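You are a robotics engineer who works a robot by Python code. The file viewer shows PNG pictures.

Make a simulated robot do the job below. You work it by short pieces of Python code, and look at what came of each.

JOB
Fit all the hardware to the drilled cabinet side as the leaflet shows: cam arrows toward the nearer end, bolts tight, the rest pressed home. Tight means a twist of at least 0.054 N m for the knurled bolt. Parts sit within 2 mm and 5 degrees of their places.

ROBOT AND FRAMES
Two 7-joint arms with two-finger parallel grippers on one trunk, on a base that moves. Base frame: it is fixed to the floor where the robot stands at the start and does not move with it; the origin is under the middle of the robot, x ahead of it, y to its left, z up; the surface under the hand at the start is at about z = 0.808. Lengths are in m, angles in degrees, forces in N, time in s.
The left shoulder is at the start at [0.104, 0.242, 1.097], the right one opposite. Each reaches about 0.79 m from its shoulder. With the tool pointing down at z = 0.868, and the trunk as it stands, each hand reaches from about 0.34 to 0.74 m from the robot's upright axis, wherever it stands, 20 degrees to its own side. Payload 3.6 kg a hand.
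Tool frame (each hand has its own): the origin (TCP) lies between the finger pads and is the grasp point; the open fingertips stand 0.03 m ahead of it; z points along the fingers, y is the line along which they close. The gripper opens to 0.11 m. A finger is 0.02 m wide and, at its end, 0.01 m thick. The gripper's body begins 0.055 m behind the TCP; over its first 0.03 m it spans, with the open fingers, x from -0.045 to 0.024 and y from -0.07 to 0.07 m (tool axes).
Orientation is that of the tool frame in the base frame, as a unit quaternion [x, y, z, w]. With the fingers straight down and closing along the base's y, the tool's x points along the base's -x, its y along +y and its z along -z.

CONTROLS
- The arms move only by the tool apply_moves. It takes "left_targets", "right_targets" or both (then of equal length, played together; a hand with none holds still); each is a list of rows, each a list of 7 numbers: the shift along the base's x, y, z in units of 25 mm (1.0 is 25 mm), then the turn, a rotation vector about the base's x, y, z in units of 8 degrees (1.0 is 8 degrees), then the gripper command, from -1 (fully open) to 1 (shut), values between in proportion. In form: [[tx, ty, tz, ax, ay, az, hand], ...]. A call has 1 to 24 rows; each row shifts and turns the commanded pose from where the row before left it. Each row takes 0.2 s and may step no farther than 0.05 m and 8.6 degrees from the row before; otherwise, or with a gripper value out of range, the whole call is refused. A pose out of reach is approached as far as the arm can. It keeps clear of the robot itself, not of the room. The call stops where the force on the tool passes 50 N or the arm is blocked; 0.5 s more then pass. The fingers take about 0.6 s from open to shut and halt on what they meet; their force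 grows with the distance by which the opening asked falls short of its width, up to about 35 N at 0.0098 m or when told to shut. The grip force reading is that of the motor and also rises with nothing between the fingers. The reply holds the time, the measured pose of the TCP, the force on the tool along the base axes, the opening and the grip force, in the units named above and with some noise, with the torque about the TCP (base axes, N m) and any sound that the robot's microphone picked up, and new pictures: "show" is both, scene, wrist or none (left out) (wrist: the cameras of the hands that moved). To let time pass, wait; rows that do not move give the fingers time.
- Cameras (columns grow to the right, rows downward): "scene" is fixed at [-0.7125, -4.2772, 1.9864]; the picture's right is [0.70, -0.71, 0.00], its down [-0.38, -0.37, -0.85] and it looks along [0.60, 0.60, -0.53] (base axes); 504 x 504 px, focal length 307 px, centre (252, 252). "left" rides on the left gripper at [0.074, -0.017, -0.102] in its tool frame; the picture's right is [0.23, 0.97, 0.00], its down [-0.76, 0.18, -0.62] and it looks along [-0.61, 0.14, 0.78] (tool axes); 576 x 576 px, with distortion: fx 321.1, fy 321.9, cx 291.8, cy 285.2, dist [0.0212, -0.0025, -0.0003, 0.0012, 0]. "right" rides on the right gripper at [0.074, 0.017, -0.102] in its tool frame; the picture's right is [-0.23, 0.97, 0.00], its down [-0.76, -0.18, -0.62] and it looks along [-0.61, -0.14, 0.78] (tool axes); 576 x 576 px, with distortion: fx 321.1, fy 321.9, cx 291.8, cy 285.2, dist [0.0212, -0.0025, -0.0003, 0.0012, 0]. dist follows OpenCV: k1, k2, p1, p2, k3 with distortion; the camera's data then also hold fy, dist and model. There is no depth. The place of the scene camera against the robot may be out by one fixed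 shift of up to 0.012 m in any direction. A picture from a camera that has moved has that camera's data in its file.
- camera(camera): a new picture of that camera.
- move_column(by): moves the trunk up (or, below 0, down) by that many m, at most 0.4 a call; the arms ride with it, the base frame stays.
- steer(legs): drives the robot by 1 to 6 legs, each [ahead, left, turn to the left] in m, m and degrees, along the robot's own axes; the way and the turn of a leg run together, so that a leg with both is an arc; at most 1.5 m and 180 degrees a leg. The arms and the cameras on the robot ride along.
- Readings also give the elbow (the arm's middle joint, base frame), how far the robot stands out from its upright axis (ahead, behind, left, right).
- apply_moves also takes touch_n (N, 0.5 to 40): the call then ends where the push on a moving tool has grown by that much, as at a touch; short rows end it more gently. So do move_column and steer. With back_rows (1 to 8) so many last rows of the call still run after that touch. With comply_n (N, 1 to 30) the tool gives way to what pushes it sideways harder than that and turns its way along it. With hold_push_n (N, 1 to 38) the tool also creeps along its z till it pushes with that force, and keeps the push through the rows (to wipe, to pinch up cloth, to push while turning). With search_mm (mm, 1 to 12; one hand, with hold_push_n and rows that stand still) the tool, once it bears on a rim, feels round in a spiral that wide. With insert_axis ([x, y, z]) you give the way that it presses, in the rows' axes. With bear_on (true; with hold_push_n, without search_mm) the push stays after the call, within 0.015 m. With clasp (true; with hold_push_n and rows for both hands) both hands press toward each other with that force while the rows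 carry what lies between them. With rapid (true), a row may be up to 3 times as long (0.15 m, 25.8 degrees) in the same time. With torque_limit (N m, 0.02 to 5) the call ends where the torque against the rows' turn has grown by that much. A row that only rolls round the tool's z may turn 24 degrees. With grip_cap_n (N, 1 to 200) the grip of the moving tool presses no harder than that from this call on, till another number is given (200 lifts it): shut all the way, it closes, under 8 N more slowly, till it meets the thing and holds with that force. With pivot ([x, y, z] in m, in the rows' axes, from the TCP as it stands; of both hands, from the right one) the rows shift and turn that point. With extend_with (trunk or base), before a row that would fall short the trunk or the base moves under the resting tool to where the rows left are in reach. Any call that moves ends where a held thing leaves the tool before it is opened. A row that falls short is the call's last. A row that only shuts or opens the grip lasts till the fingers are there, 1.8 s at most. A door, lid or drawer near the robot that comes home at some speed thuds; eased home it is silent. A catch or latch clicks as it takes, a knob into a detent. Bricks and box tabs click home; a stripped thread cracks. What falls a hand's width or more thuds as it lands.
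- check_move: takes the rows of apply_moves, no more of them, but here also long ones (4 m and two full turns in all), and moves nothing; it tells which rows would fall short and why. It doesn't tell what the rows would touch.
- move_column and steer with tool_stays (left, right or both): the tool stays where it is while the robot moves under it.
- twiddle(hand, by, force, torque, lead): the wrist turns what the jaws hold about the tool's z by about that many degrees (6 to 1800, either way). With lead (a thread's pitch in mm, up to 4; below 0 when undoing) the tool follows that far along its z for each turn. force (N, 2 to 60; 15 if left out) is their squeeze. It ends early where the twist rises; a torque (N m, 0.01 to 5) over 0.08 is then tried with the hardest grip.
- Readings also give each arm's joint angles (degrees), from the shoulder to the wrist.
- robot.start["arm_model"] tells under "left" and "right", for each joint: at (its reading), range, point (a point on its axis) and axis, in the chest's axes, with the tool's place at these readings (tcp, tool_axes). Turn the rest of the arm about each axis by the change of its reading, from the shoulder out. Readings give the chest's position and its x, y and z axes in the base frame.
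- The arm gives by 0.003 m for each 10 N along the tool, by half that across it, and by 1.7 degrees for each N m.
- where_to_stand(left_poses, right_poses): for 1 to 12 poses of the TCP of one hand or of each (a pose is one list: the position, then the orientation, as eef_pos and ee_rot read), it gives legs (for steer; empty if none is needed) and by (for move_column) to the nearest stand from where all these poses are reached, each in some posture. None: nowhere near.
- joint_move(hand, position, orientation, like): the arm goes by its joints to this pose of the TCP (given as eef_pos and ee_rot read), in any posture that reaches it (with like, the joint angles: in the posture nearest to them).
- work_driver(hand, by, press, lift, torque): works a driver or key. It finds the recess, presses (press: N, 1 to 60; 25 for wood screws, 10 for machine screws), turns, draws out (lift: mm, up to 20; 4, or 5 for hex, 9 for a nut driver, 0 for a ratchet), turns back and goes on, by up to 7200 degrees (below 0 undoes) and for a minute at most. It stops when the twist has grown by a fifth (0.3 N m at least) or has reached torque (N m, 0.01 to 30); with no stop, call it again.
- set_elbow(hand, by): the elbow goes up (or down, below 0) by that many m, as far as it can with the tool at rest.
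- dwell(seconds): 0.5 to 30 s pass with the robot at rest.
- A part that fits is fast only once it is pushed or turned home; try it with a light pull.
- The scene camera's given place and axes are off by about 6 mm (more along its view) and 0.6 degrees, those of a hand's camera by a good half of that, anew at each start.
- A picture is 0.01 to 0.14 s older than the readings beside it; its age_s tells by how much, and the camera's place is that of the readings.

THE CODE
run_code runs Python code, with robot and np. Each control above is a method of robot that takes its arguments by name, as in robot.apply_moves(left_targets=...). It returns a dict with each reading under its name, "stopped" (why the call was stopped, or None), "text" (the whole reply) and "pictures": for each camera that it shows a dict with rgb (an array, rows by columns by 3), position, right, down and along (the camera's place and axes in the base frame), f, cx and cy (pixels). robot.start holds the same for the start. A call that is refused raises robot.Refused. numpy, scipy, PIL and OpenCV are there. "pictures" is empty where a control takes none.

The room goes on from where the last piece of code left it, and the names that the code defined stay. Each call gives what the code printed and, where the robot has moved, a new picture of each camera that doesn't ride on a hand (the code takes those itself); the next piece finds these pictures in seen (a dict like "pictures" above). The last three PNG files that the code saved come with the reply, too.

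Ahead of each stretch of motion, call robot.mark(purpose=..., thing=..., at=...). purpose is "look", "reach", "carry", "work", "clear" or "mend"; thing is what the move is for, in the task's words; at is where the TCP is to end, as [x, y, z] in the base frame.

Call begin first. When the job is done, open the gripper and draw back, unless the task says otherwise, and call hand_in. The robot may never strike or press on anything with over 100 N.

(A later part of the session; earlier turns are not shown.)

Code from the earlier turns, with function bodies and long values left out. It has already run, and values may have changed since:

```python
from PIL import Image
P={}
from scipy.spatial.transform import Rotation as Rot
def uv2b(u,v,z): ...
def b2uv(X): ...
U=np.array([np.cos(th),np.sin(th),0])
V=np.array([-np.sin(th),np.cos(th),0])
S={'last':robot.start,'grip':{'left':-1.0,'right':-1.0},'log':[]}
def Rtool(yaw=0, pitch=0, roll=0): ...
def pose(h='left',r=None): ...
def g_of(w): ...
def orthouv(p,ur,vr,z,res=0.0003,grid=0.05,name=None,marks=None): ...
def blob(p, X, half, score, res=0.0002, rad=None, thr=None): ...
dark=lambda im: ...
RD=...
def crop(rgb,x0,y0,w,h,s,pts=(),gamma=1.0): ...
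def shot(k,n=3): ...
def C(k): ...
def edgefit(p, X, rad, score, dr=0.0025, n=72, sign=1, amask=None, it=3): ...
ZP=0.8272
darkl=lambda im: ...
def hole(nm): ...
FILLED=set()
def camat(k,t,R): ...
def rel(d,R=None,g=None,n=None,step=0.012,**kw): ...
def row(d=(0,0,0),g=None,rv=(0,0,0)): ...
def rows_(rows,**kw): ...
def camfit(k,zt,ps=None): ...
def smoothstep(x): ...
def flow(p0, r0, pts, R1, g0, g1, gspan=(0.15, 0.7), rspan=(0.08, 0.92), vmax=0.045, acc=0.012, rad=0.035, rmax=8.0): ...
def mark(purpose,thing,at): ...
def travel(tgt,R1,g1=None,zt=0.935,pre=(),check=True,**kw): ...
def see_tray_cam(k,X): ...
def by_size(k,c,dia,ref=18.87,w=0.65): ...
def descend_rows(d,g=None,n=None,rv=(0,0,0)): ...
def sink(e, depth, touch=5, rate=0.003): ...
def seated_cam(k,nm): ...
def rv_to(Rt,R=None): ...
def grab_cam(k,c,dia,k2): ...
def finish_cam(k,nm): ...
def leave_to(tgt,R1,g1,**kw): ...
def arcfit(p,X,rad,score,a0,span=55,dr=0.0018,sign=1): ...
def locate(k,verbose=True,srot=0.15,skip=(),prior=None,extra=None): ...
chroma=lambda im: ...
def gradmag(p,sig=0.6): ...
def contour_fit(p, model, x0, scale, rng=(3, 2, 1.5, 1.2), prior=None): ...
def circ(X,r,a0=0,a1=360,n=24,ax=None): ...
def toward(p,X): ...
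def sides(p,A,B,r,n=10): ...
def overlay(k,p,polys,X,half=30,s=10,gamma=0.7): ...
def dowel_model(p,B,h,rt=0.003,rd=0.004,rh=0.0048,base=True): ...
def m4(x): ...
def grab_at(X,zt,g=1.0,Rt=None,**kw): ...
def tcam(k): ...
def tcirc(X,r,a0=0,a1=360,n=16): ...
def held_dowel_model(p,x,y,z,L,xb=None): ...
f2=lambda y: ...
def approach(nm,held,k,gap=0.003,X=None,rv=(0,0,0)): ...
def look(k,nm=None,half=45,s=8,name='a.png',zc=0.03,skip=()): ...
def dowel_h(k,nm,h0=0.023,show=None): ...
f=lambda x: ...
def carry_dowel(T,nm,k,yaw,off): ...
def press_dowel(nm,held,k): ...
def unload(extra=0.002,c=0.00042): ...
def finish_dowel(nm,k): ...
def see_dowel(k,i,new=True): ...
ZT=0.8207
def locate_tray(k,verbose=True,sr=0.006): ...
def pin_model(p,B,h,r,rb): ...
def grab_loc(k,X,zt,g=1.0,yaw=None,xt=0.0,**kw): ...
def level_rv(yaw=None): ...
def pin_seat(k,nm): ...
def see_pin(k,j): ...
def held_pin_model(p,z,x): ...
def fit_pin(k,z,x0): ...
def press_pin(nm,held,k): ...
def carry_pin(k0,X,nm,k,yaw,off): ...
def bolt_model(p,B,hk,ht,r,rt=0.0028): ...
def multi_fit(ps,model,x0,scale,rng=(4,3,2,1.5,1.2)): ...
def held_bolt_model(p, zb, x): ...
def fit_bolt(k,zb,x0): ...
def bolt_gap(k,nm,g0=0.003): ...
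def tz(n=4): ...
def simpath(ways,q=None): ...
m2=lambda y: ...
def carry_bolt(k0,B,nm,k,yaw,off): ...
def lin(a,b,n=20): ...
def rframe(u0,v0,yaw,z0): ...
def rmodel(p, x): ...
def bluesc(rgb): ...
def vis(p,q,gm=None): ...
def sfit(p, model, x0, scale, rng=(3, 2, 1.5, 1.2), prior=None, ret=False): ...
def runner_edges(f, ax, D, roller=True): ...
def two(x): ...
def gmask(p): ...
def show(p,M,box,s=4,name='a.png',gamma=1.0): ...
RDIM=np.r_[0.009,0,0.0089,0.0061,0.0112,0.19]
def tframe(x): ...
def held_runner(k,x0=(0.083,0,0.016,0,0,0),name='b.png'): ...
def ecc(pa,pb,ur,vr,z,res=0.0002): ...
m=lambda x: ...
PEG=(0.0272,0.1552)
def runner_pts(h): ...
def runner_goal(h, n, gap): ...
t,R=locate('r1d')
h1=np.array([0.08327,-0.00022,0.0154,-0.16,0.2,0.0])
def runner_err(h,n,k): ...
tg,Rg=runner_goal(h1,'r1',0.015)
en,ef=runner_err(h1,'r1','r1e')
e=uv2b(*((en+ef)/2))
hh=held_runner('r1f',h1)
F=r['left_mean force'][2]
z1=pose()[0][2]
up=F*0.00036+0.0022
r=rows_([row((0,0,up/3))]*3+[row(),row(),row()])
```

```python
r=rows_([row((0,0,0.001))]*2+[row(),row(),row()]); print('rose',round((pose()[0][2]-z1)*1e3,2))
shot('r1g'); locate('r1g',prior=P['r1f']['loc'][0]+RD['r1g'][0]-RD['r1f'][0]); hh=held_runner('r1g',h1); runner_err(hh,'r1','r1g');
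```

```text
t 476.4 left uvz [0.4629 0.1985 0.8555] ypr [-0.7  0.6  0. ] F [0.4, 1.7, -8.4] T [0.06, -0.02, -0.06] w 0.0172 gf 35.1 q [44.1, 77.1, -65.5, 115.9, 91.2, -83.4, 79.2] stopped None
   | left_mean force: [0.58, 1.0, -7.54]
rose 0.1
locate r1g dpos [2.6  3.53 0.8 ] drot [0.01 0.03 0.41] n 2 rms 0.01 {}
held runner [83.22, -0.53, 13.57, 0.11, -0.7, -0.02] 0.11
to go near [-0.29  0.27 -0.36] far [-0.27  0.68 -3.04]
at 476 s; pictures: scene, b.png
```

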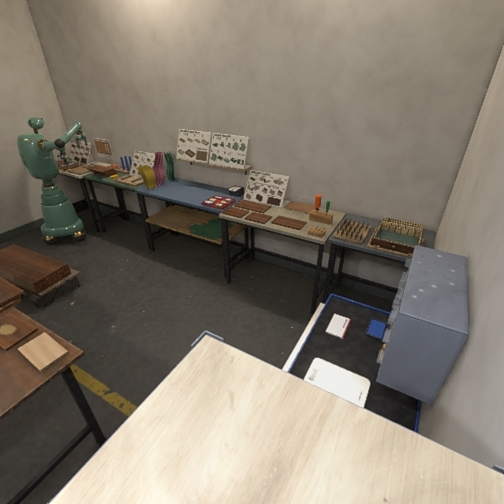

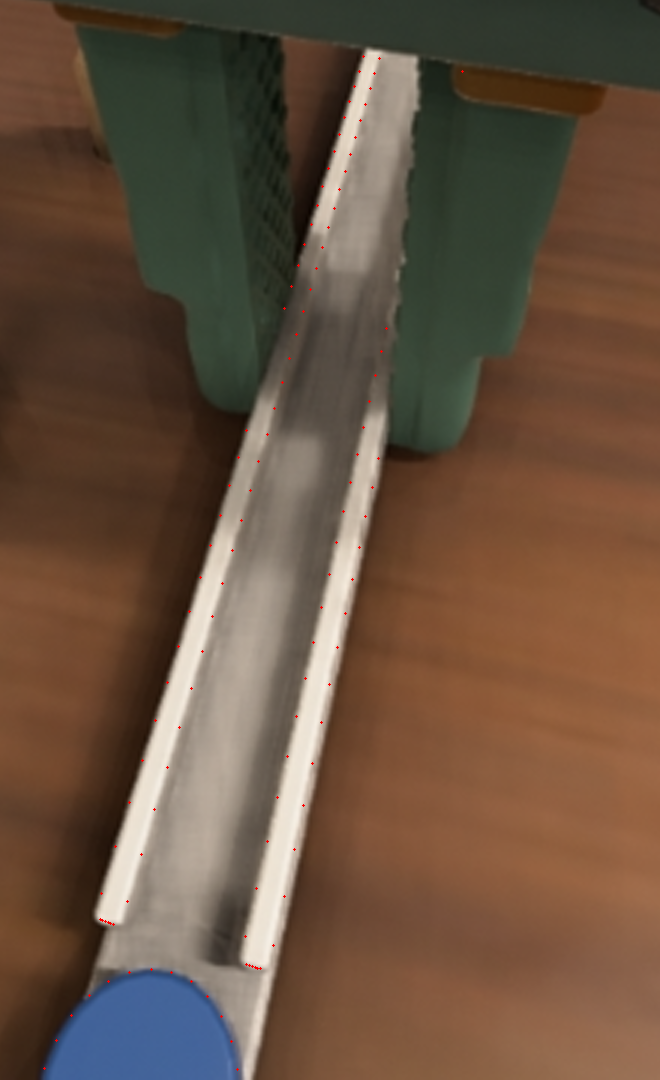

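```python
t,R=pose(); tgt=uv2b(0.570,-0.2150,0.893)
ck=robot.check_move(left_targets=[row((0,0,0.06)),row(tgt-t-[0,0,0.06],rv=rv_to(Rtool(0))),row(U*0.004+[0,0,-0.045])]); print(ck['text'])
assert ck['text'].startswith('every')
gr=g_of(0.034)
mark('clear','drawer runner (first)',t+[0,0,0.03])
r=rows_([row((0,0,-0.002)),row(g=g_of(0.030)),row(g=g_of(0.030)),row((0,0,0.006),g_of(0.030)),row((0,0,0.014),gr)])
mark('reach','drawer runner (second)',tgt)
r=travel(tgt,Rtool(0),gr,zt=0.925); print(r['left_elbow'])
shot('r2a'); Image.fromarray(P['r2a']['rgb'].astype(np.uint8)[::-1,::-1]).resize((1152,1152),Image.LANCZOS).save('a.png')
p=C('r2a'); m=lambda x:runner_edges(*rframe(*x),RDIM); x0=np.array([0.4901,-0.2158,-0.19,0.8347])
xr2,e=sfit(p,m,x0,np.array([1e-3,1e-3,.3,1e-3]),rng=(5,4,3,2,1.5,1.2),prior=(x0,np.array([3e-3,3e-3,1,5e-4]))); print(np.round(xr2,4),e); show(p,m(xr2),(180,0,400,360),3,'b.png');
```

```text
every row is in reach
t 478.0 left uvz [0.4626 0.1982 0.8786] ypr [-0.7  0.6  0. ] F [0.1, -0.3, -0.5] T [0.01, -0.03, 0.04] w 0.034 gf 0.1 q [45.8, 78.9, -64.4, 118.1, 94.6, -86.2, 80.2] stopped None
t 481.1 left uvz [ 0.5711 -0.2137  0.8908] ypr [ 0.  -0.2 -0.1] F [0.8, -0.6, 1.1] T [-0.01, -0.04, 0.0] w 0.034 gf 0.0 q [73.7, -0.8, -72.0, 48.8, 94.8, -106.3, 95.7] stopped None
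[0.3906, 0.1387, 1.1071]
[ 0.4915 -0.2157 -0.2045  0.8357] 0.09495223019744131
at 481 s; pictures: scene, a.png, b.png
```

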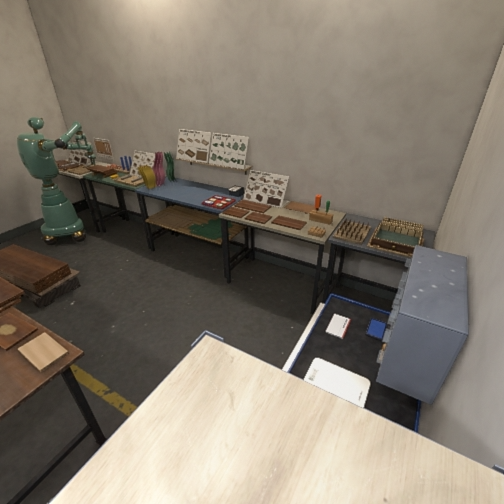

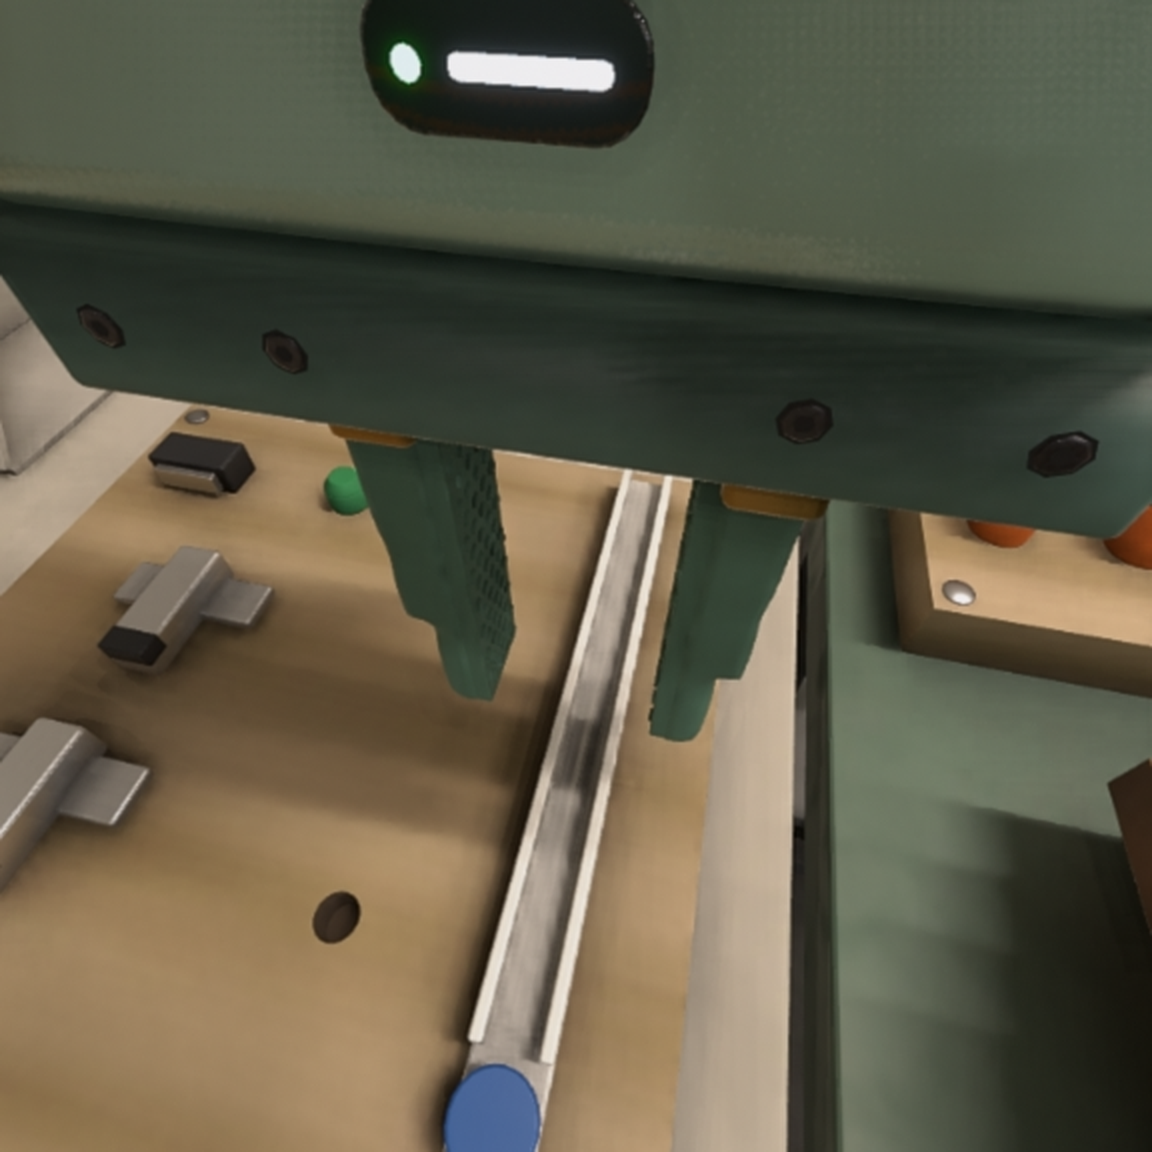

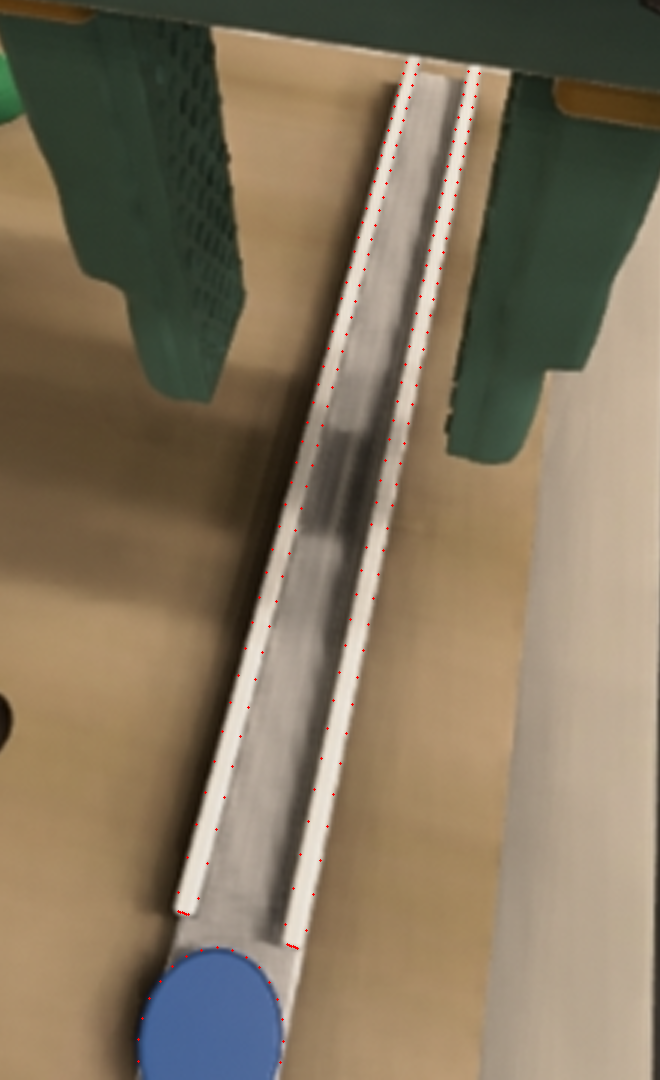

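```python
c0,rb,*_=blob(p,uv2b(0.5185,-0.166,ZT),0.012,dark,rad=0.0055); c,rr_,e=edgefit(p,c0,rb,darkl,dr=0.0012); print('near hole',np.round(b2uv(c),4),rr_,e)
f_,ax_=rframe(*xr2[:3],0.8352); Xg=f_(0.083,0,0)
mark('reach','drawer runner (second)',Xg+[0,0,0.016])
r=grab_at(Xg,0.016,Rt=Rtool(xr2[2]))
assert 0.016<r['left_width']<0.0185
shot('r2b'); h2=held_runner('r2b')
tg,Rg=runner_goal(h1,'r2',0.035)
mark('carry','drawer runner (second)',runner_goal(h1,'r2',0)[0])
r=travel(tg-U*0.002-V*0.0028,Rtool(-0.45,0.2,0),zt=0.925,pre=[row((0,0,z_)) for z_ in (0.002,0.004,0.007,0.010)])
shot('r2d'); S['k']='r2d'; Image.fromarray(P['r2d']['rgb'].astype(np.uint8)[::-1,::-1]).resize((1152,1152),Image.LANCZOS).save('a.png')
FILLED.update(['r2N','r2F']); hh=held_runner('r2d',h2)
t,R=locate('r2d'); print(P['r2d']['det'].keys())
```

```text
near hole [ 0.5186 -0.1659  0.8207] 0.005525917310622302 0.03723681150373498
t 482.9 left uvz [ 0.5744 -0.2164  0.853 ] ypr [0.  0.1 0.1] F [-0.7, 0.4, 1.2] T [0.03, 0.09, -0.03] w 0.017 gf 35.1 q [71.4, -4.6, -72.5, 39.4, 89.3, -98.6, 88.0] stopped None
   | left_mean force: [0.52, 0.09, 0.33]
held runner [82.57, -0.23, 17.35, 0.19, 0.06, -0.01] 0.1
t 486.7 left uvz [0.4645 0.1402 0.8895] ypr [-0.6  0.2 -0.3] F [0.2, 0.1, -1.2] T [0.0, 0.04, -0.01] w 0.017 gf 34.7 q [49.6, 70.1, -63.6, 120.5, 97.4, -97.7, 93.1] stopped None
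held runner [82.56, -0.2, 17.57, 0.09, 0.13, -0.03] 0.08
locate r2d dpos [0.15 1.68 2.59] drot [ 0.   -0.02  0.08] n 2 rms 0.06 {}
dict_keys(['pF3', 'pF4'])
at 487 s; pictures: scene, a.png, b.png
```

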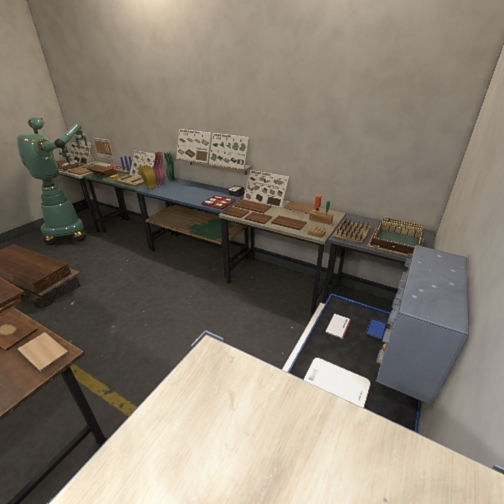

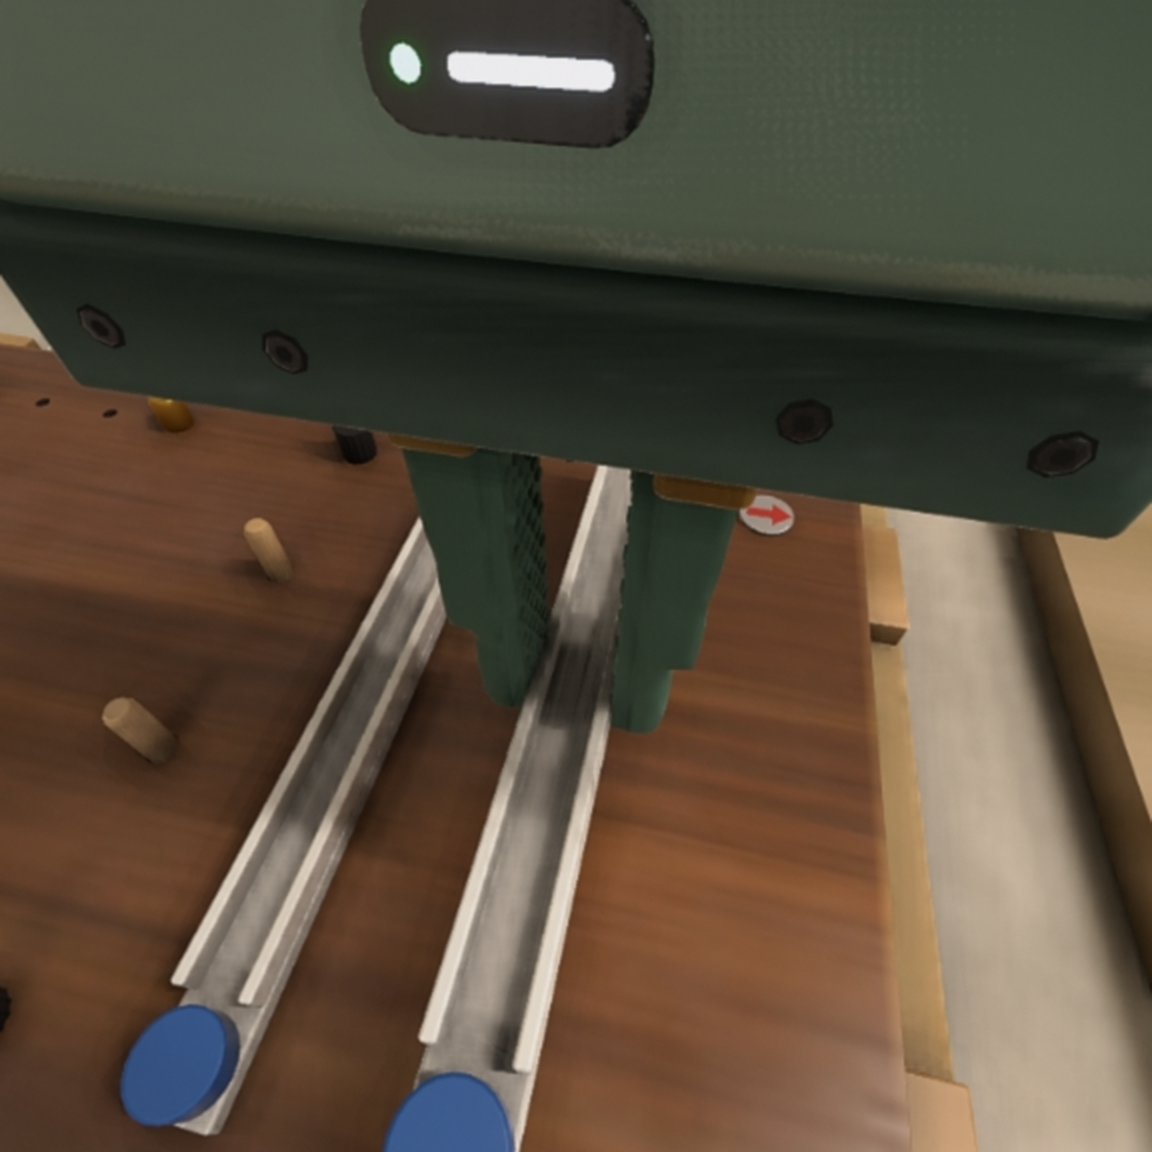

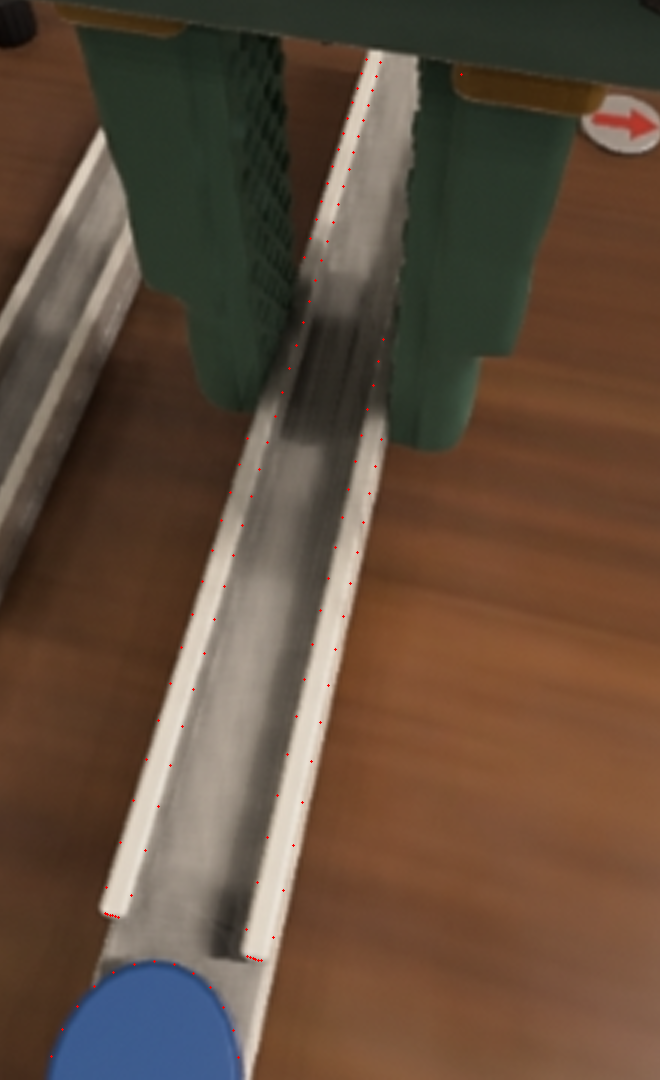

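```python
pd=camat('r1d',*P['r1d']['loc'])
mc=lambda x:[(circ(hole('cFR')+U*x[0]+V*x[1]+[0,0,0.001],x[2],n=30),None)]
xcam,e=sfit(pd,mc,[0,0,0.0073],np.array([1e-3]*3),rng=(2,1.5,1.2)); print('cam',np.round(xcam*1e3,2),e)
def seated_runner(n,dz=0.014):
    a=b2uv(hole(n+'N')); return runner_edges(*rframe(a[0]-PEG[0],a[1],0,ZP+dz),RDIM)
def locate_model(k,M,t0=None,sp=(2,2,2),rng=(5,4,3,2,1.5,1.2)):
    ta,Ra=RD[k]; t0=ta+U*0.0018+V*0.0025+[0,0,0.0007] if t0 is None else t0; Ra=Rot.from_rotvec(np.radians([0,0.05,0.2]))*Ra; p=camat(k,t0,Ra)
    def mk(x): return t0+x[:3]*1e-3,Rot.from_rotvec(np.radians(x[3:]))*Ra
    def m(x):
        t,R=mk(x); Q=Ra*R.inv(); return [(t0+Q.apply(q-t),None if b is None else Q.apply(b)) for q,b in M]
    x,e=sfit(p,m,np.zeros(6),np.array([1,1,1,.2,.2,.2]),rng=rng,prior=(np.zeros(6),np.r_[sp,0.08,0.08,0.15]))
    t,R=mk(x); P[k]['loc']=(t,R); print('model locate',k,'dpos',np.round(b2uv(t-ta)*1e3,2),'drot',np.round(b2uv(x[3:]),2),'e',round(e,2)); return t,R
M2=seated_runner('r1')+mc(xcam)+[(circ(hole(n),0.0025,n=14),None) for n in ('pF3','pF4')]
t,R=locate_model('r2d',M2); show(camat('r2d',t,R),M2,(150,0,576,380),3)
h2=np.array([0.08256,-0.0002,0.0175,0.12,0.1,0]); runner_err(h2,'r2','r2d');
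```

```text
cam [-1.13 -0.71  7.82] 0.1888686220389833
model locate r2d dpos [1.68 3.1  1.68] drot [-0.01 -0.01  0.17] e 0.1
to go near [ -1.24  -1.25 -32.43] far [ -1.24  -0.54 -32.56]
at 487 s; pictures: a.png
```

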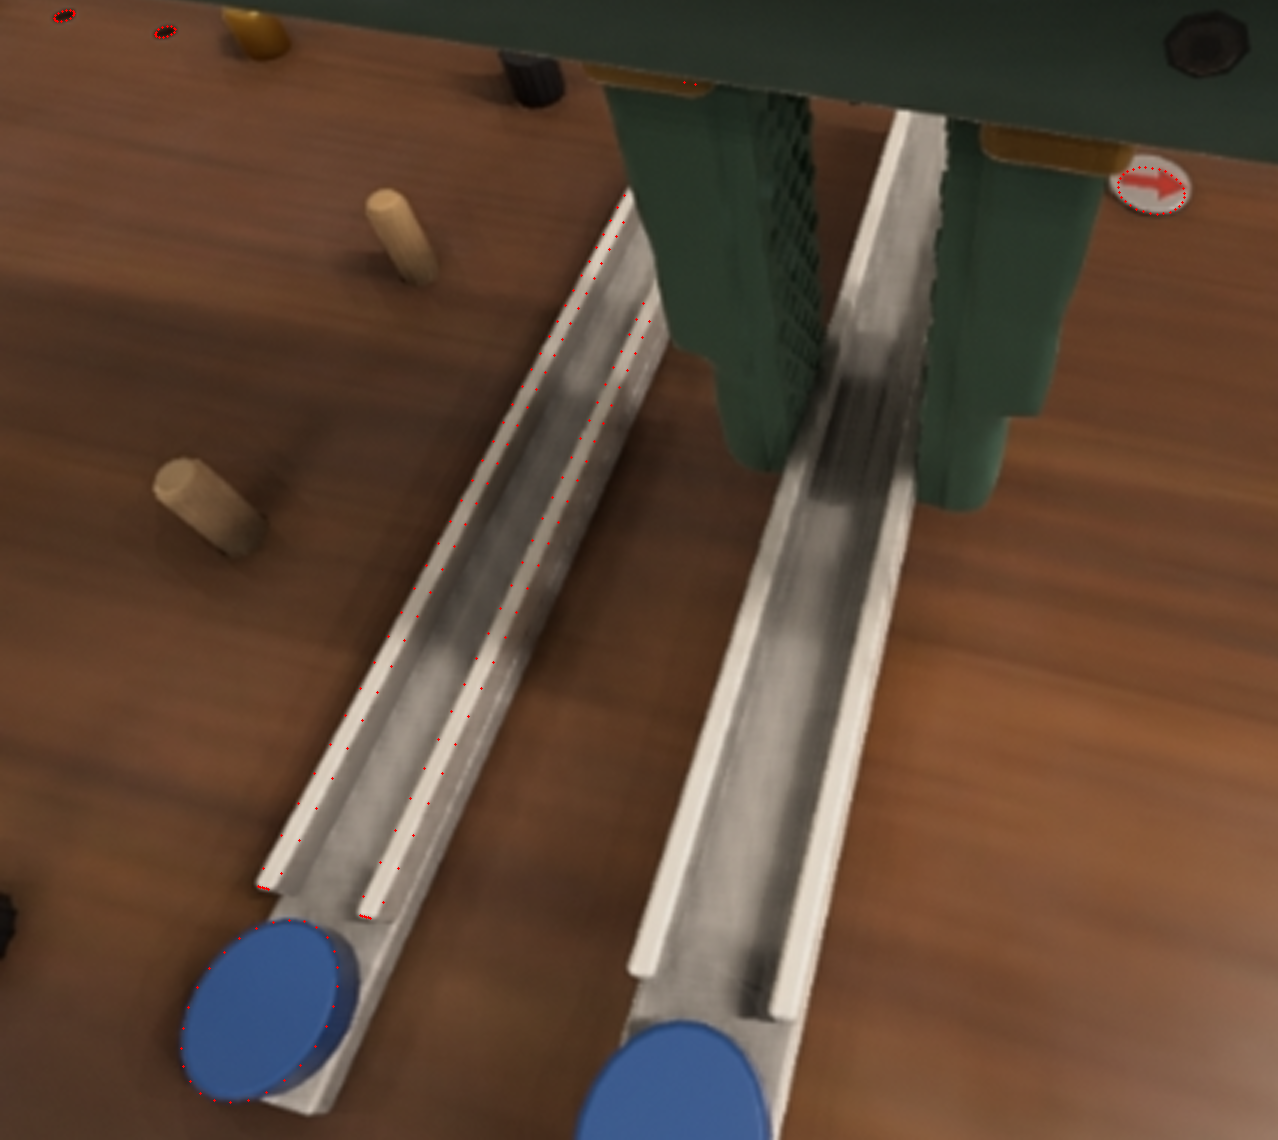

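```python
mc=lambda x:[(circ(hole('cFR')+U*x[0]+V*x[1]+[0,0,0.0015],x[2],n=30),None)]
xcam,e=sfit(pd,mc,[0,0,0.0095],np.array([1e-3]*3),rng=(2,1.5,1.2)); print('cam',np.round(xcam*1e3,2),e)
M2=seated_runner('r1')+mc(xcam)+[(circ(hole(n),0.0025,n=14),None) for n in ('pF3','pF4')]
t,R=locate_model('r2d',M2); runner_err(h2,'r2','r2d')
tg,Rg=runner_goal(h2,'r2',0.014)
r=rows_(descend_rows(tg-t,rv=rv_to(Rg,R)))
shot('r2e'); S['k']='r2e'; M3=seated_runner('r1')+[(circ(hole(n),0.0025,n=14),None) for n in ('pF3','pF4')]
t,R=locate_model('r2e',M3,t0=t+RD['r2e'][0]-RD['r2d'][0],sp=(0.5,0.5,0.3),rng=(3,2,1.5,1.2)); show(camat('r2e',t,R),M3,(150,0,576,380),3); runner_err(h2,'r2','r2e');
```

```text
cam [ 0.6  -0.62  9.64] 0.07845179599206048
model locate r2d dpos [1.69 3.03 1.77] drot [-0.    0.03  0.16] e 0.1
to go near [ -1.23  -1.2  -32.55] far [ -1.23  -0.46 -32.6 ]
t 487.6 left uvz [0.4627 0.1399 0.8723] ypr [-0.1 -0.1  0.2] F [-0.1, 0.6, 0.3] T [-0.03, -0.01, 0.01] w 0.017 gf 34.7 q [48.0, 68.5, -64.4, 118.6, 94.6, -96.2, 93.0] stopped None
model locate r2e dpos [2.74 1.79 1.76] drot [-0.43  0.1   0.26] e 0.09
to go near [ -0.36   0.8  -15.68] far [ -0.36   0.27 -14.95]
at 488 s; pictures: scene, a.png
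```

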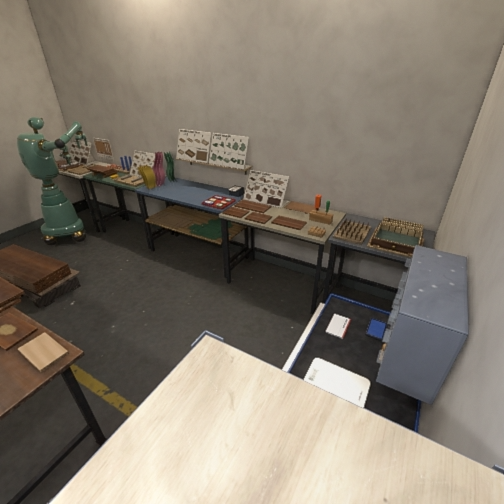

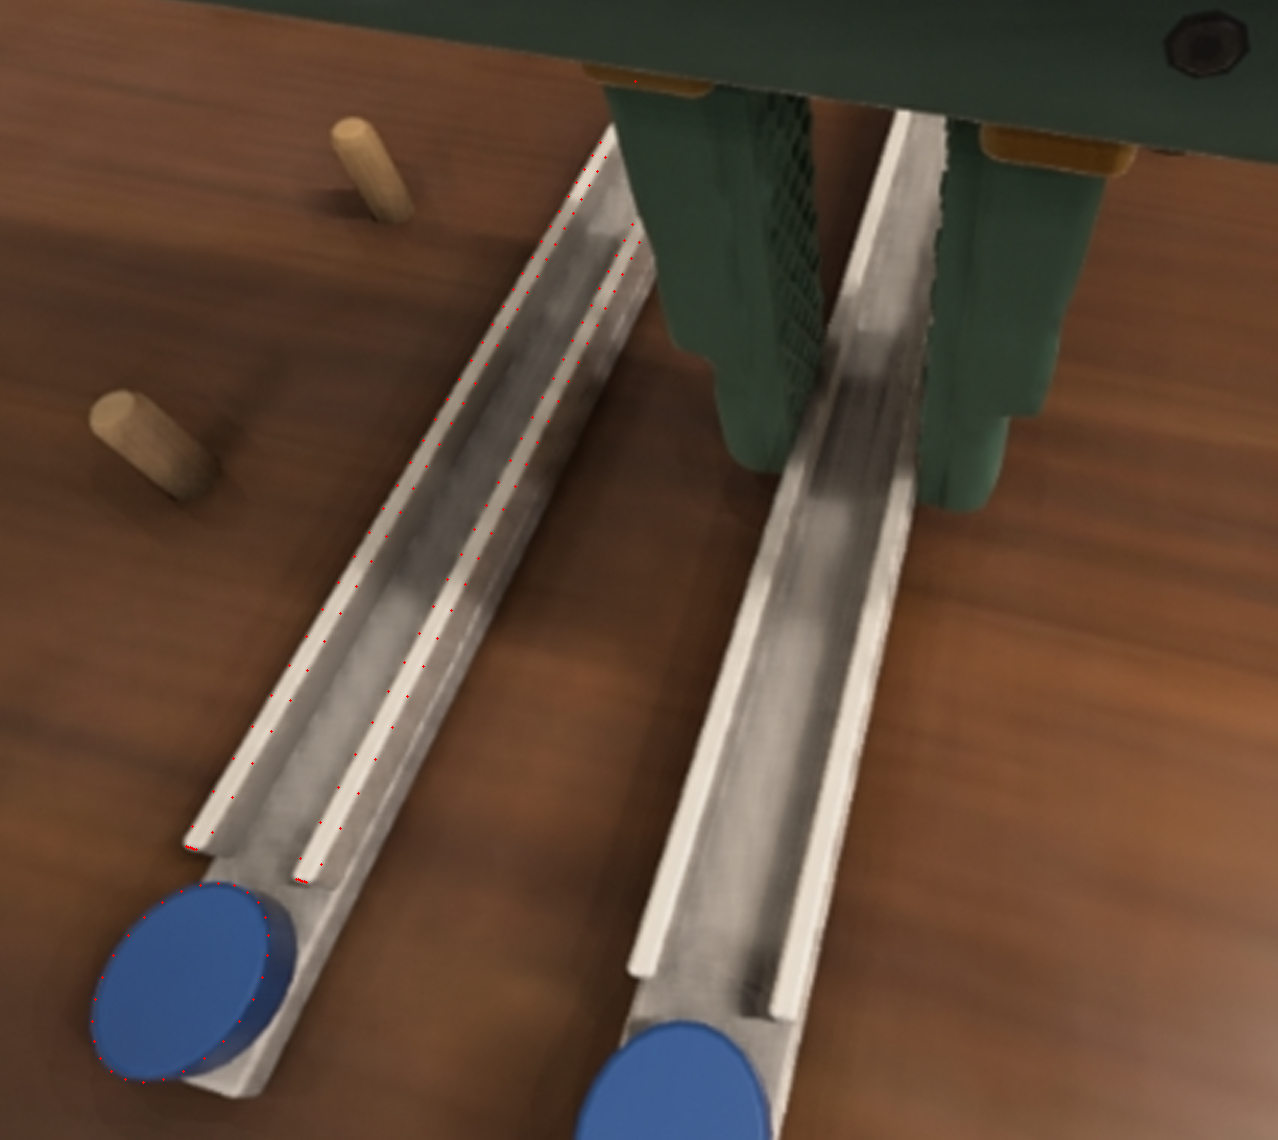

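```python
def locate_model(k,M,t0=None,sp=(2,2,2),rng=(5,4,3,2,1.5,1.2),sr=(0.08,0.08,0.15)):
    ta,Ra=RD[k]; t0=ta+U*0.0018+V*0.0025+[0,0,0.0007] if t0 is None else t0; Ra=Rot.from_rotvec(np.radians([0,0.05,0.2]))*Ra; p=camat(k,t0,Ra)
    def mk(x): return t0+x[:3]*1e-3,Rot.from_rotvec(np.radians(x[3:]))*Ra
    def m(x):
        t,R=mk(x); Q=Ra*R.inv(); return [(t0+Q.apply(q-t),None if b is None else Q.apply(b)) for q,b in M]
    x,e=sfit(p,m,np.zeros(6),np.array([1,1,1,.2,.2,.2]),rng=rng,prior=(np.zeros(6),np.r_[sp,sr]))
    t,R=mk(x); P[k]['loc']=(t,R); print('model locate',k,'dpos',np.round(b2uv(t-ta)*1e3,2),'drot',np.round(b2uv(x[3:]),2),'e',round(e,2)); return t,R
t0=P['r2d']['loc'][0]+RD['r2e'][0]-RD['r2d'][0]
for sp,sr in [((1,1,0.05),(0.01,0.01,0.15)),((1,1,1),(0.01,0.01,0.15)),((1,1,0.3),(0.02,0.02,0.15))]:
    locate_model('r2e',M3,t0=t0,sp=sp,sr=sr,rng=(3,2,1.5,1.2)); en,ef=runner_err(h2,'r2','r2e')
print(np.round(held_runner('r2e',h2)*1e3,2))
```

```text
model locate r2e dpos [2.63 1.28 1.75] drot [-0.   -0.    0.19] e 0.1
to go near [ -0.3    1.02 -15.57] far [ -0.3    0.63 -15.06]
model locate r2e dpos [2.64 1.77 0.92] drot [-0.    0.    0.21] e 0.1
to go near [ -0.31   0.54 -14.74] far [ -0.31   0.11 -14.22]
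model locate r2e dpos [2.64 1.7  1.04] drot [-0.    0.    0.21] e 0.1
to go near [ -0.3    0.61 -14.86] far [ -0.3    0.19 -14.35]
held runner [82.56, -0.2, 17.37, 0.08, 0.13, -0.02] 0.09
[ 82.56  -0.2   17.37  79.18 134.8  -20.17]
at 488 s; pictures: b.png
```

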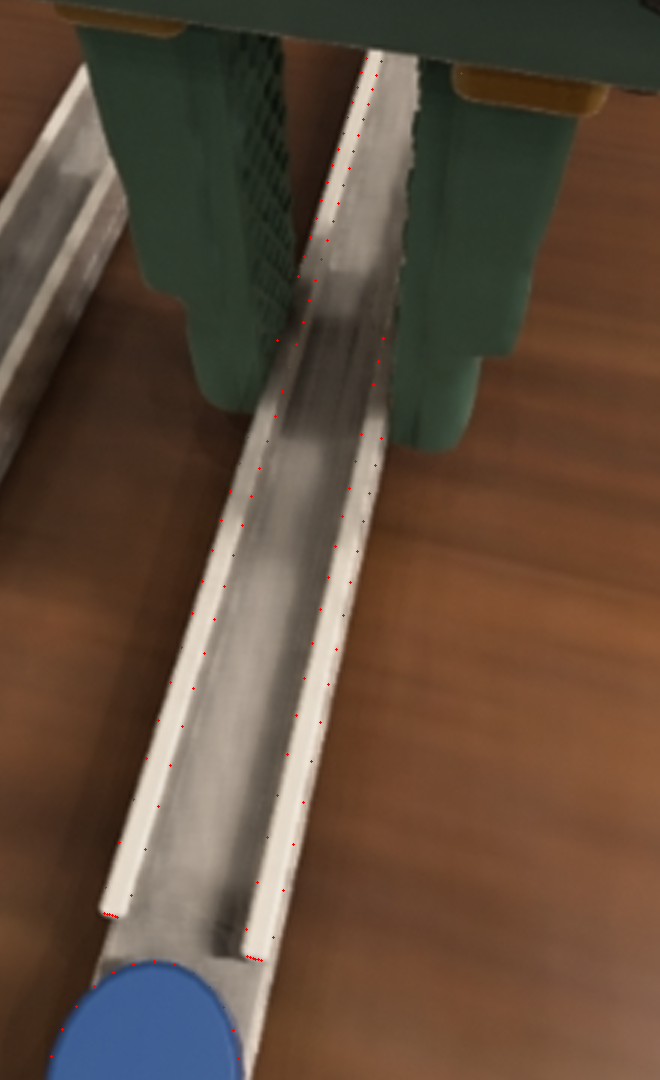

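```python
e=uv2b(-0.0003,0.0004,0); dep=0.018; n=6
rws=[row([e[0],e[1],-0.001],rv=(0,0,-0.17))]+[row([0,0,-(dep-0.001)/n])]*n
r=rows_(rws,touch_n=6)
shot('r2f'); t,R=locate_model('r2f',M3,t0=P['r2e']['loc'][0]+RD['r2f'][0]-RD['r2e'][0],sp=(1,1,0.3),sr=(0.02,0.02,0.15),rng=(3,2,1.5,1.2)); S['k']='r2f'
hh=held_runner('r2f',h2); runner_err(h2,'r2','r2f')
Image.fromarray(P['r2f']['rgb'].astype(np.uint8)[::-1,::-1]).resize((1152,1152),Image.LANCZOS).save('a.png')
```

```text
t 489.6 left uvz [0.4622 0.1392 0.8574] ypr [-0.1  0.2  0.3] F [-1.4, -0.6, -1.8] T [0.04, -0.33, 0.05] w 0.017 gf 35.3 q [46.4, 67.7, -64.8, 117.3, 91.9, -94.2, 91.8] stopped stopped in row 7 (left hand): the force on the tool changed by as much as was asked; the commanded pose now lies on the row's line, as far along as the tool got
   | heard: snap | stopped in row 7 (left hand): the force on the tool changed by as much as was asked; the commanded pose now lies on the row's line, as far along as the tool got
model locate r2f dpos [2.73 2.94 1.25] drot [-0.    0.    0.15] e 0.1
held runner [82.55, -0.2, 17.42, 0.06, 0.16, -0.02] 0.1
to go near [-0.03 -0.04  0.06] far [-0.03 -0.33  0.04]
at 490 s; pictures: scene, b.png, a.png
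```

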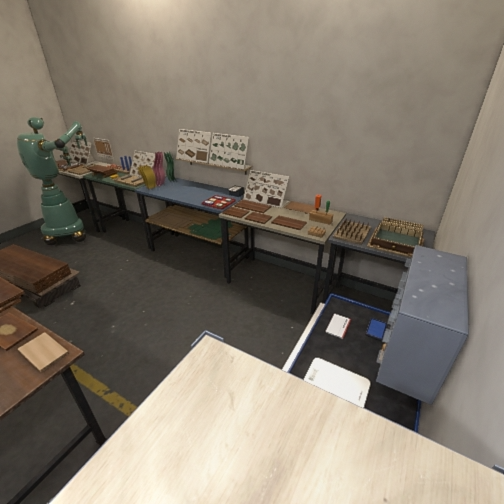

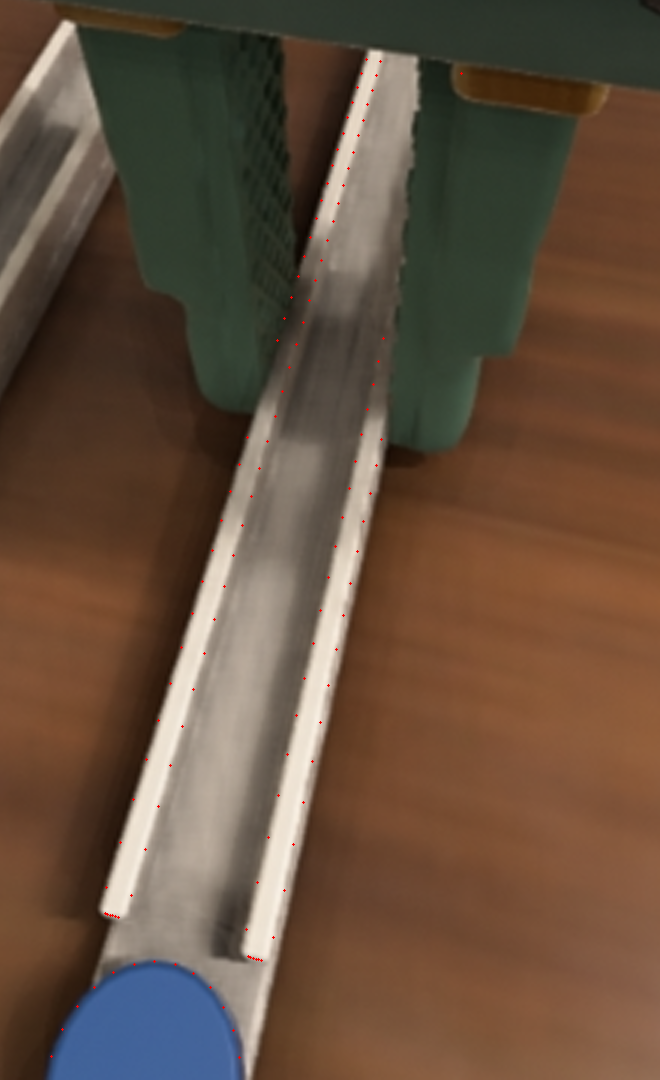

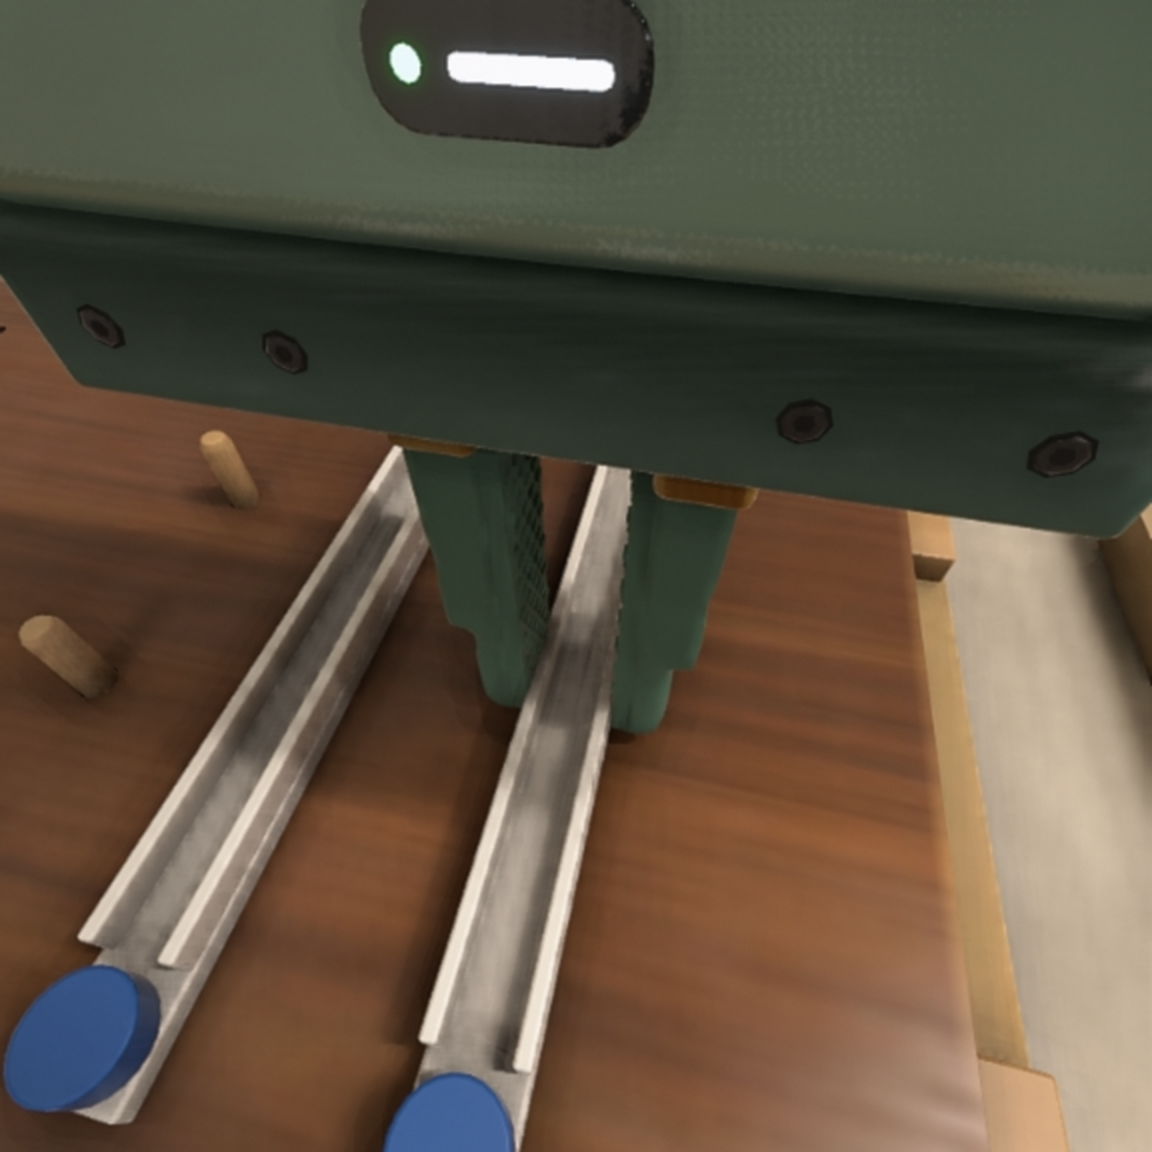

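```python
def press_pull(thing,down=0.0055,pull=4.5,c=0.00046):
    mark('work',thing+': press home, light pull',pose()[0]); z0=pose()[0][2]
    r=rows_([row((0,0,-down/3))]*3+[row(),row(),row()]); F=r['left_mean force'][2]; z1=pose()[0][2]
    up=(F+pull)*c
    r=rows_([row((0,0,up/3))]*3+[row(),row(),row()]); print('sank',round((z0-z1)*1e3,2),'under',F,'rose',round((pose()[0][2]-z1)*1e3,2),'under',r['left_mean force'][2]); return r
r=press_pull('drawer runner (second)')
ims=[orthouv(C(k),(0.49,0.67),(-0.125,-0.035),ZT+0.003,res=0.0002,grid=0.01) for k in ('T1','r1c','r1a')]
Image.fromarray(np.hstack(ims)).save('a.png')
ims=[crop(P[k]['rgb'],*b,6,gamma=0.7)[::-1,::-1] for k,b in (('r1b',(440,90,136,200)),('r2a',(440,110,136,200)))]
Image.fromarray(np.hstack(ims)).save('b.png')
```

```text
t 490.9 left uvz [0.4622 0.1391 0.8574] ypr [-0.1  0.3  0.3] F [-1.0, 2.8, 11.1] T [0.05, -0.04, -0.05] w 0.017 gf 34.6 q [46.3, 67.6, -64.8, 117.2, 91.9, -94.1, 91.8] stopped None
   | left_mean force: [-1.45, 2.64, 11.55]
t 492.2 left uvz [0.4621 0.1392 0.8574] ypr [-0.1  0.2  0.3] F [0.1, 2.1, -8.0] T [0.05, -0.06, -0.1] w 0.017 gf 35.2 q [46.4, 67.7, -64.8, 117.5, 91.9, -94.2, 92.0] stopped None
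   | left_mean force: [0.56, 1.13, -7.48]
sank 0.0 under 11.55 rose 0.0 under -7.48
at 492 s; pictures: scene, a.png, b.png
```

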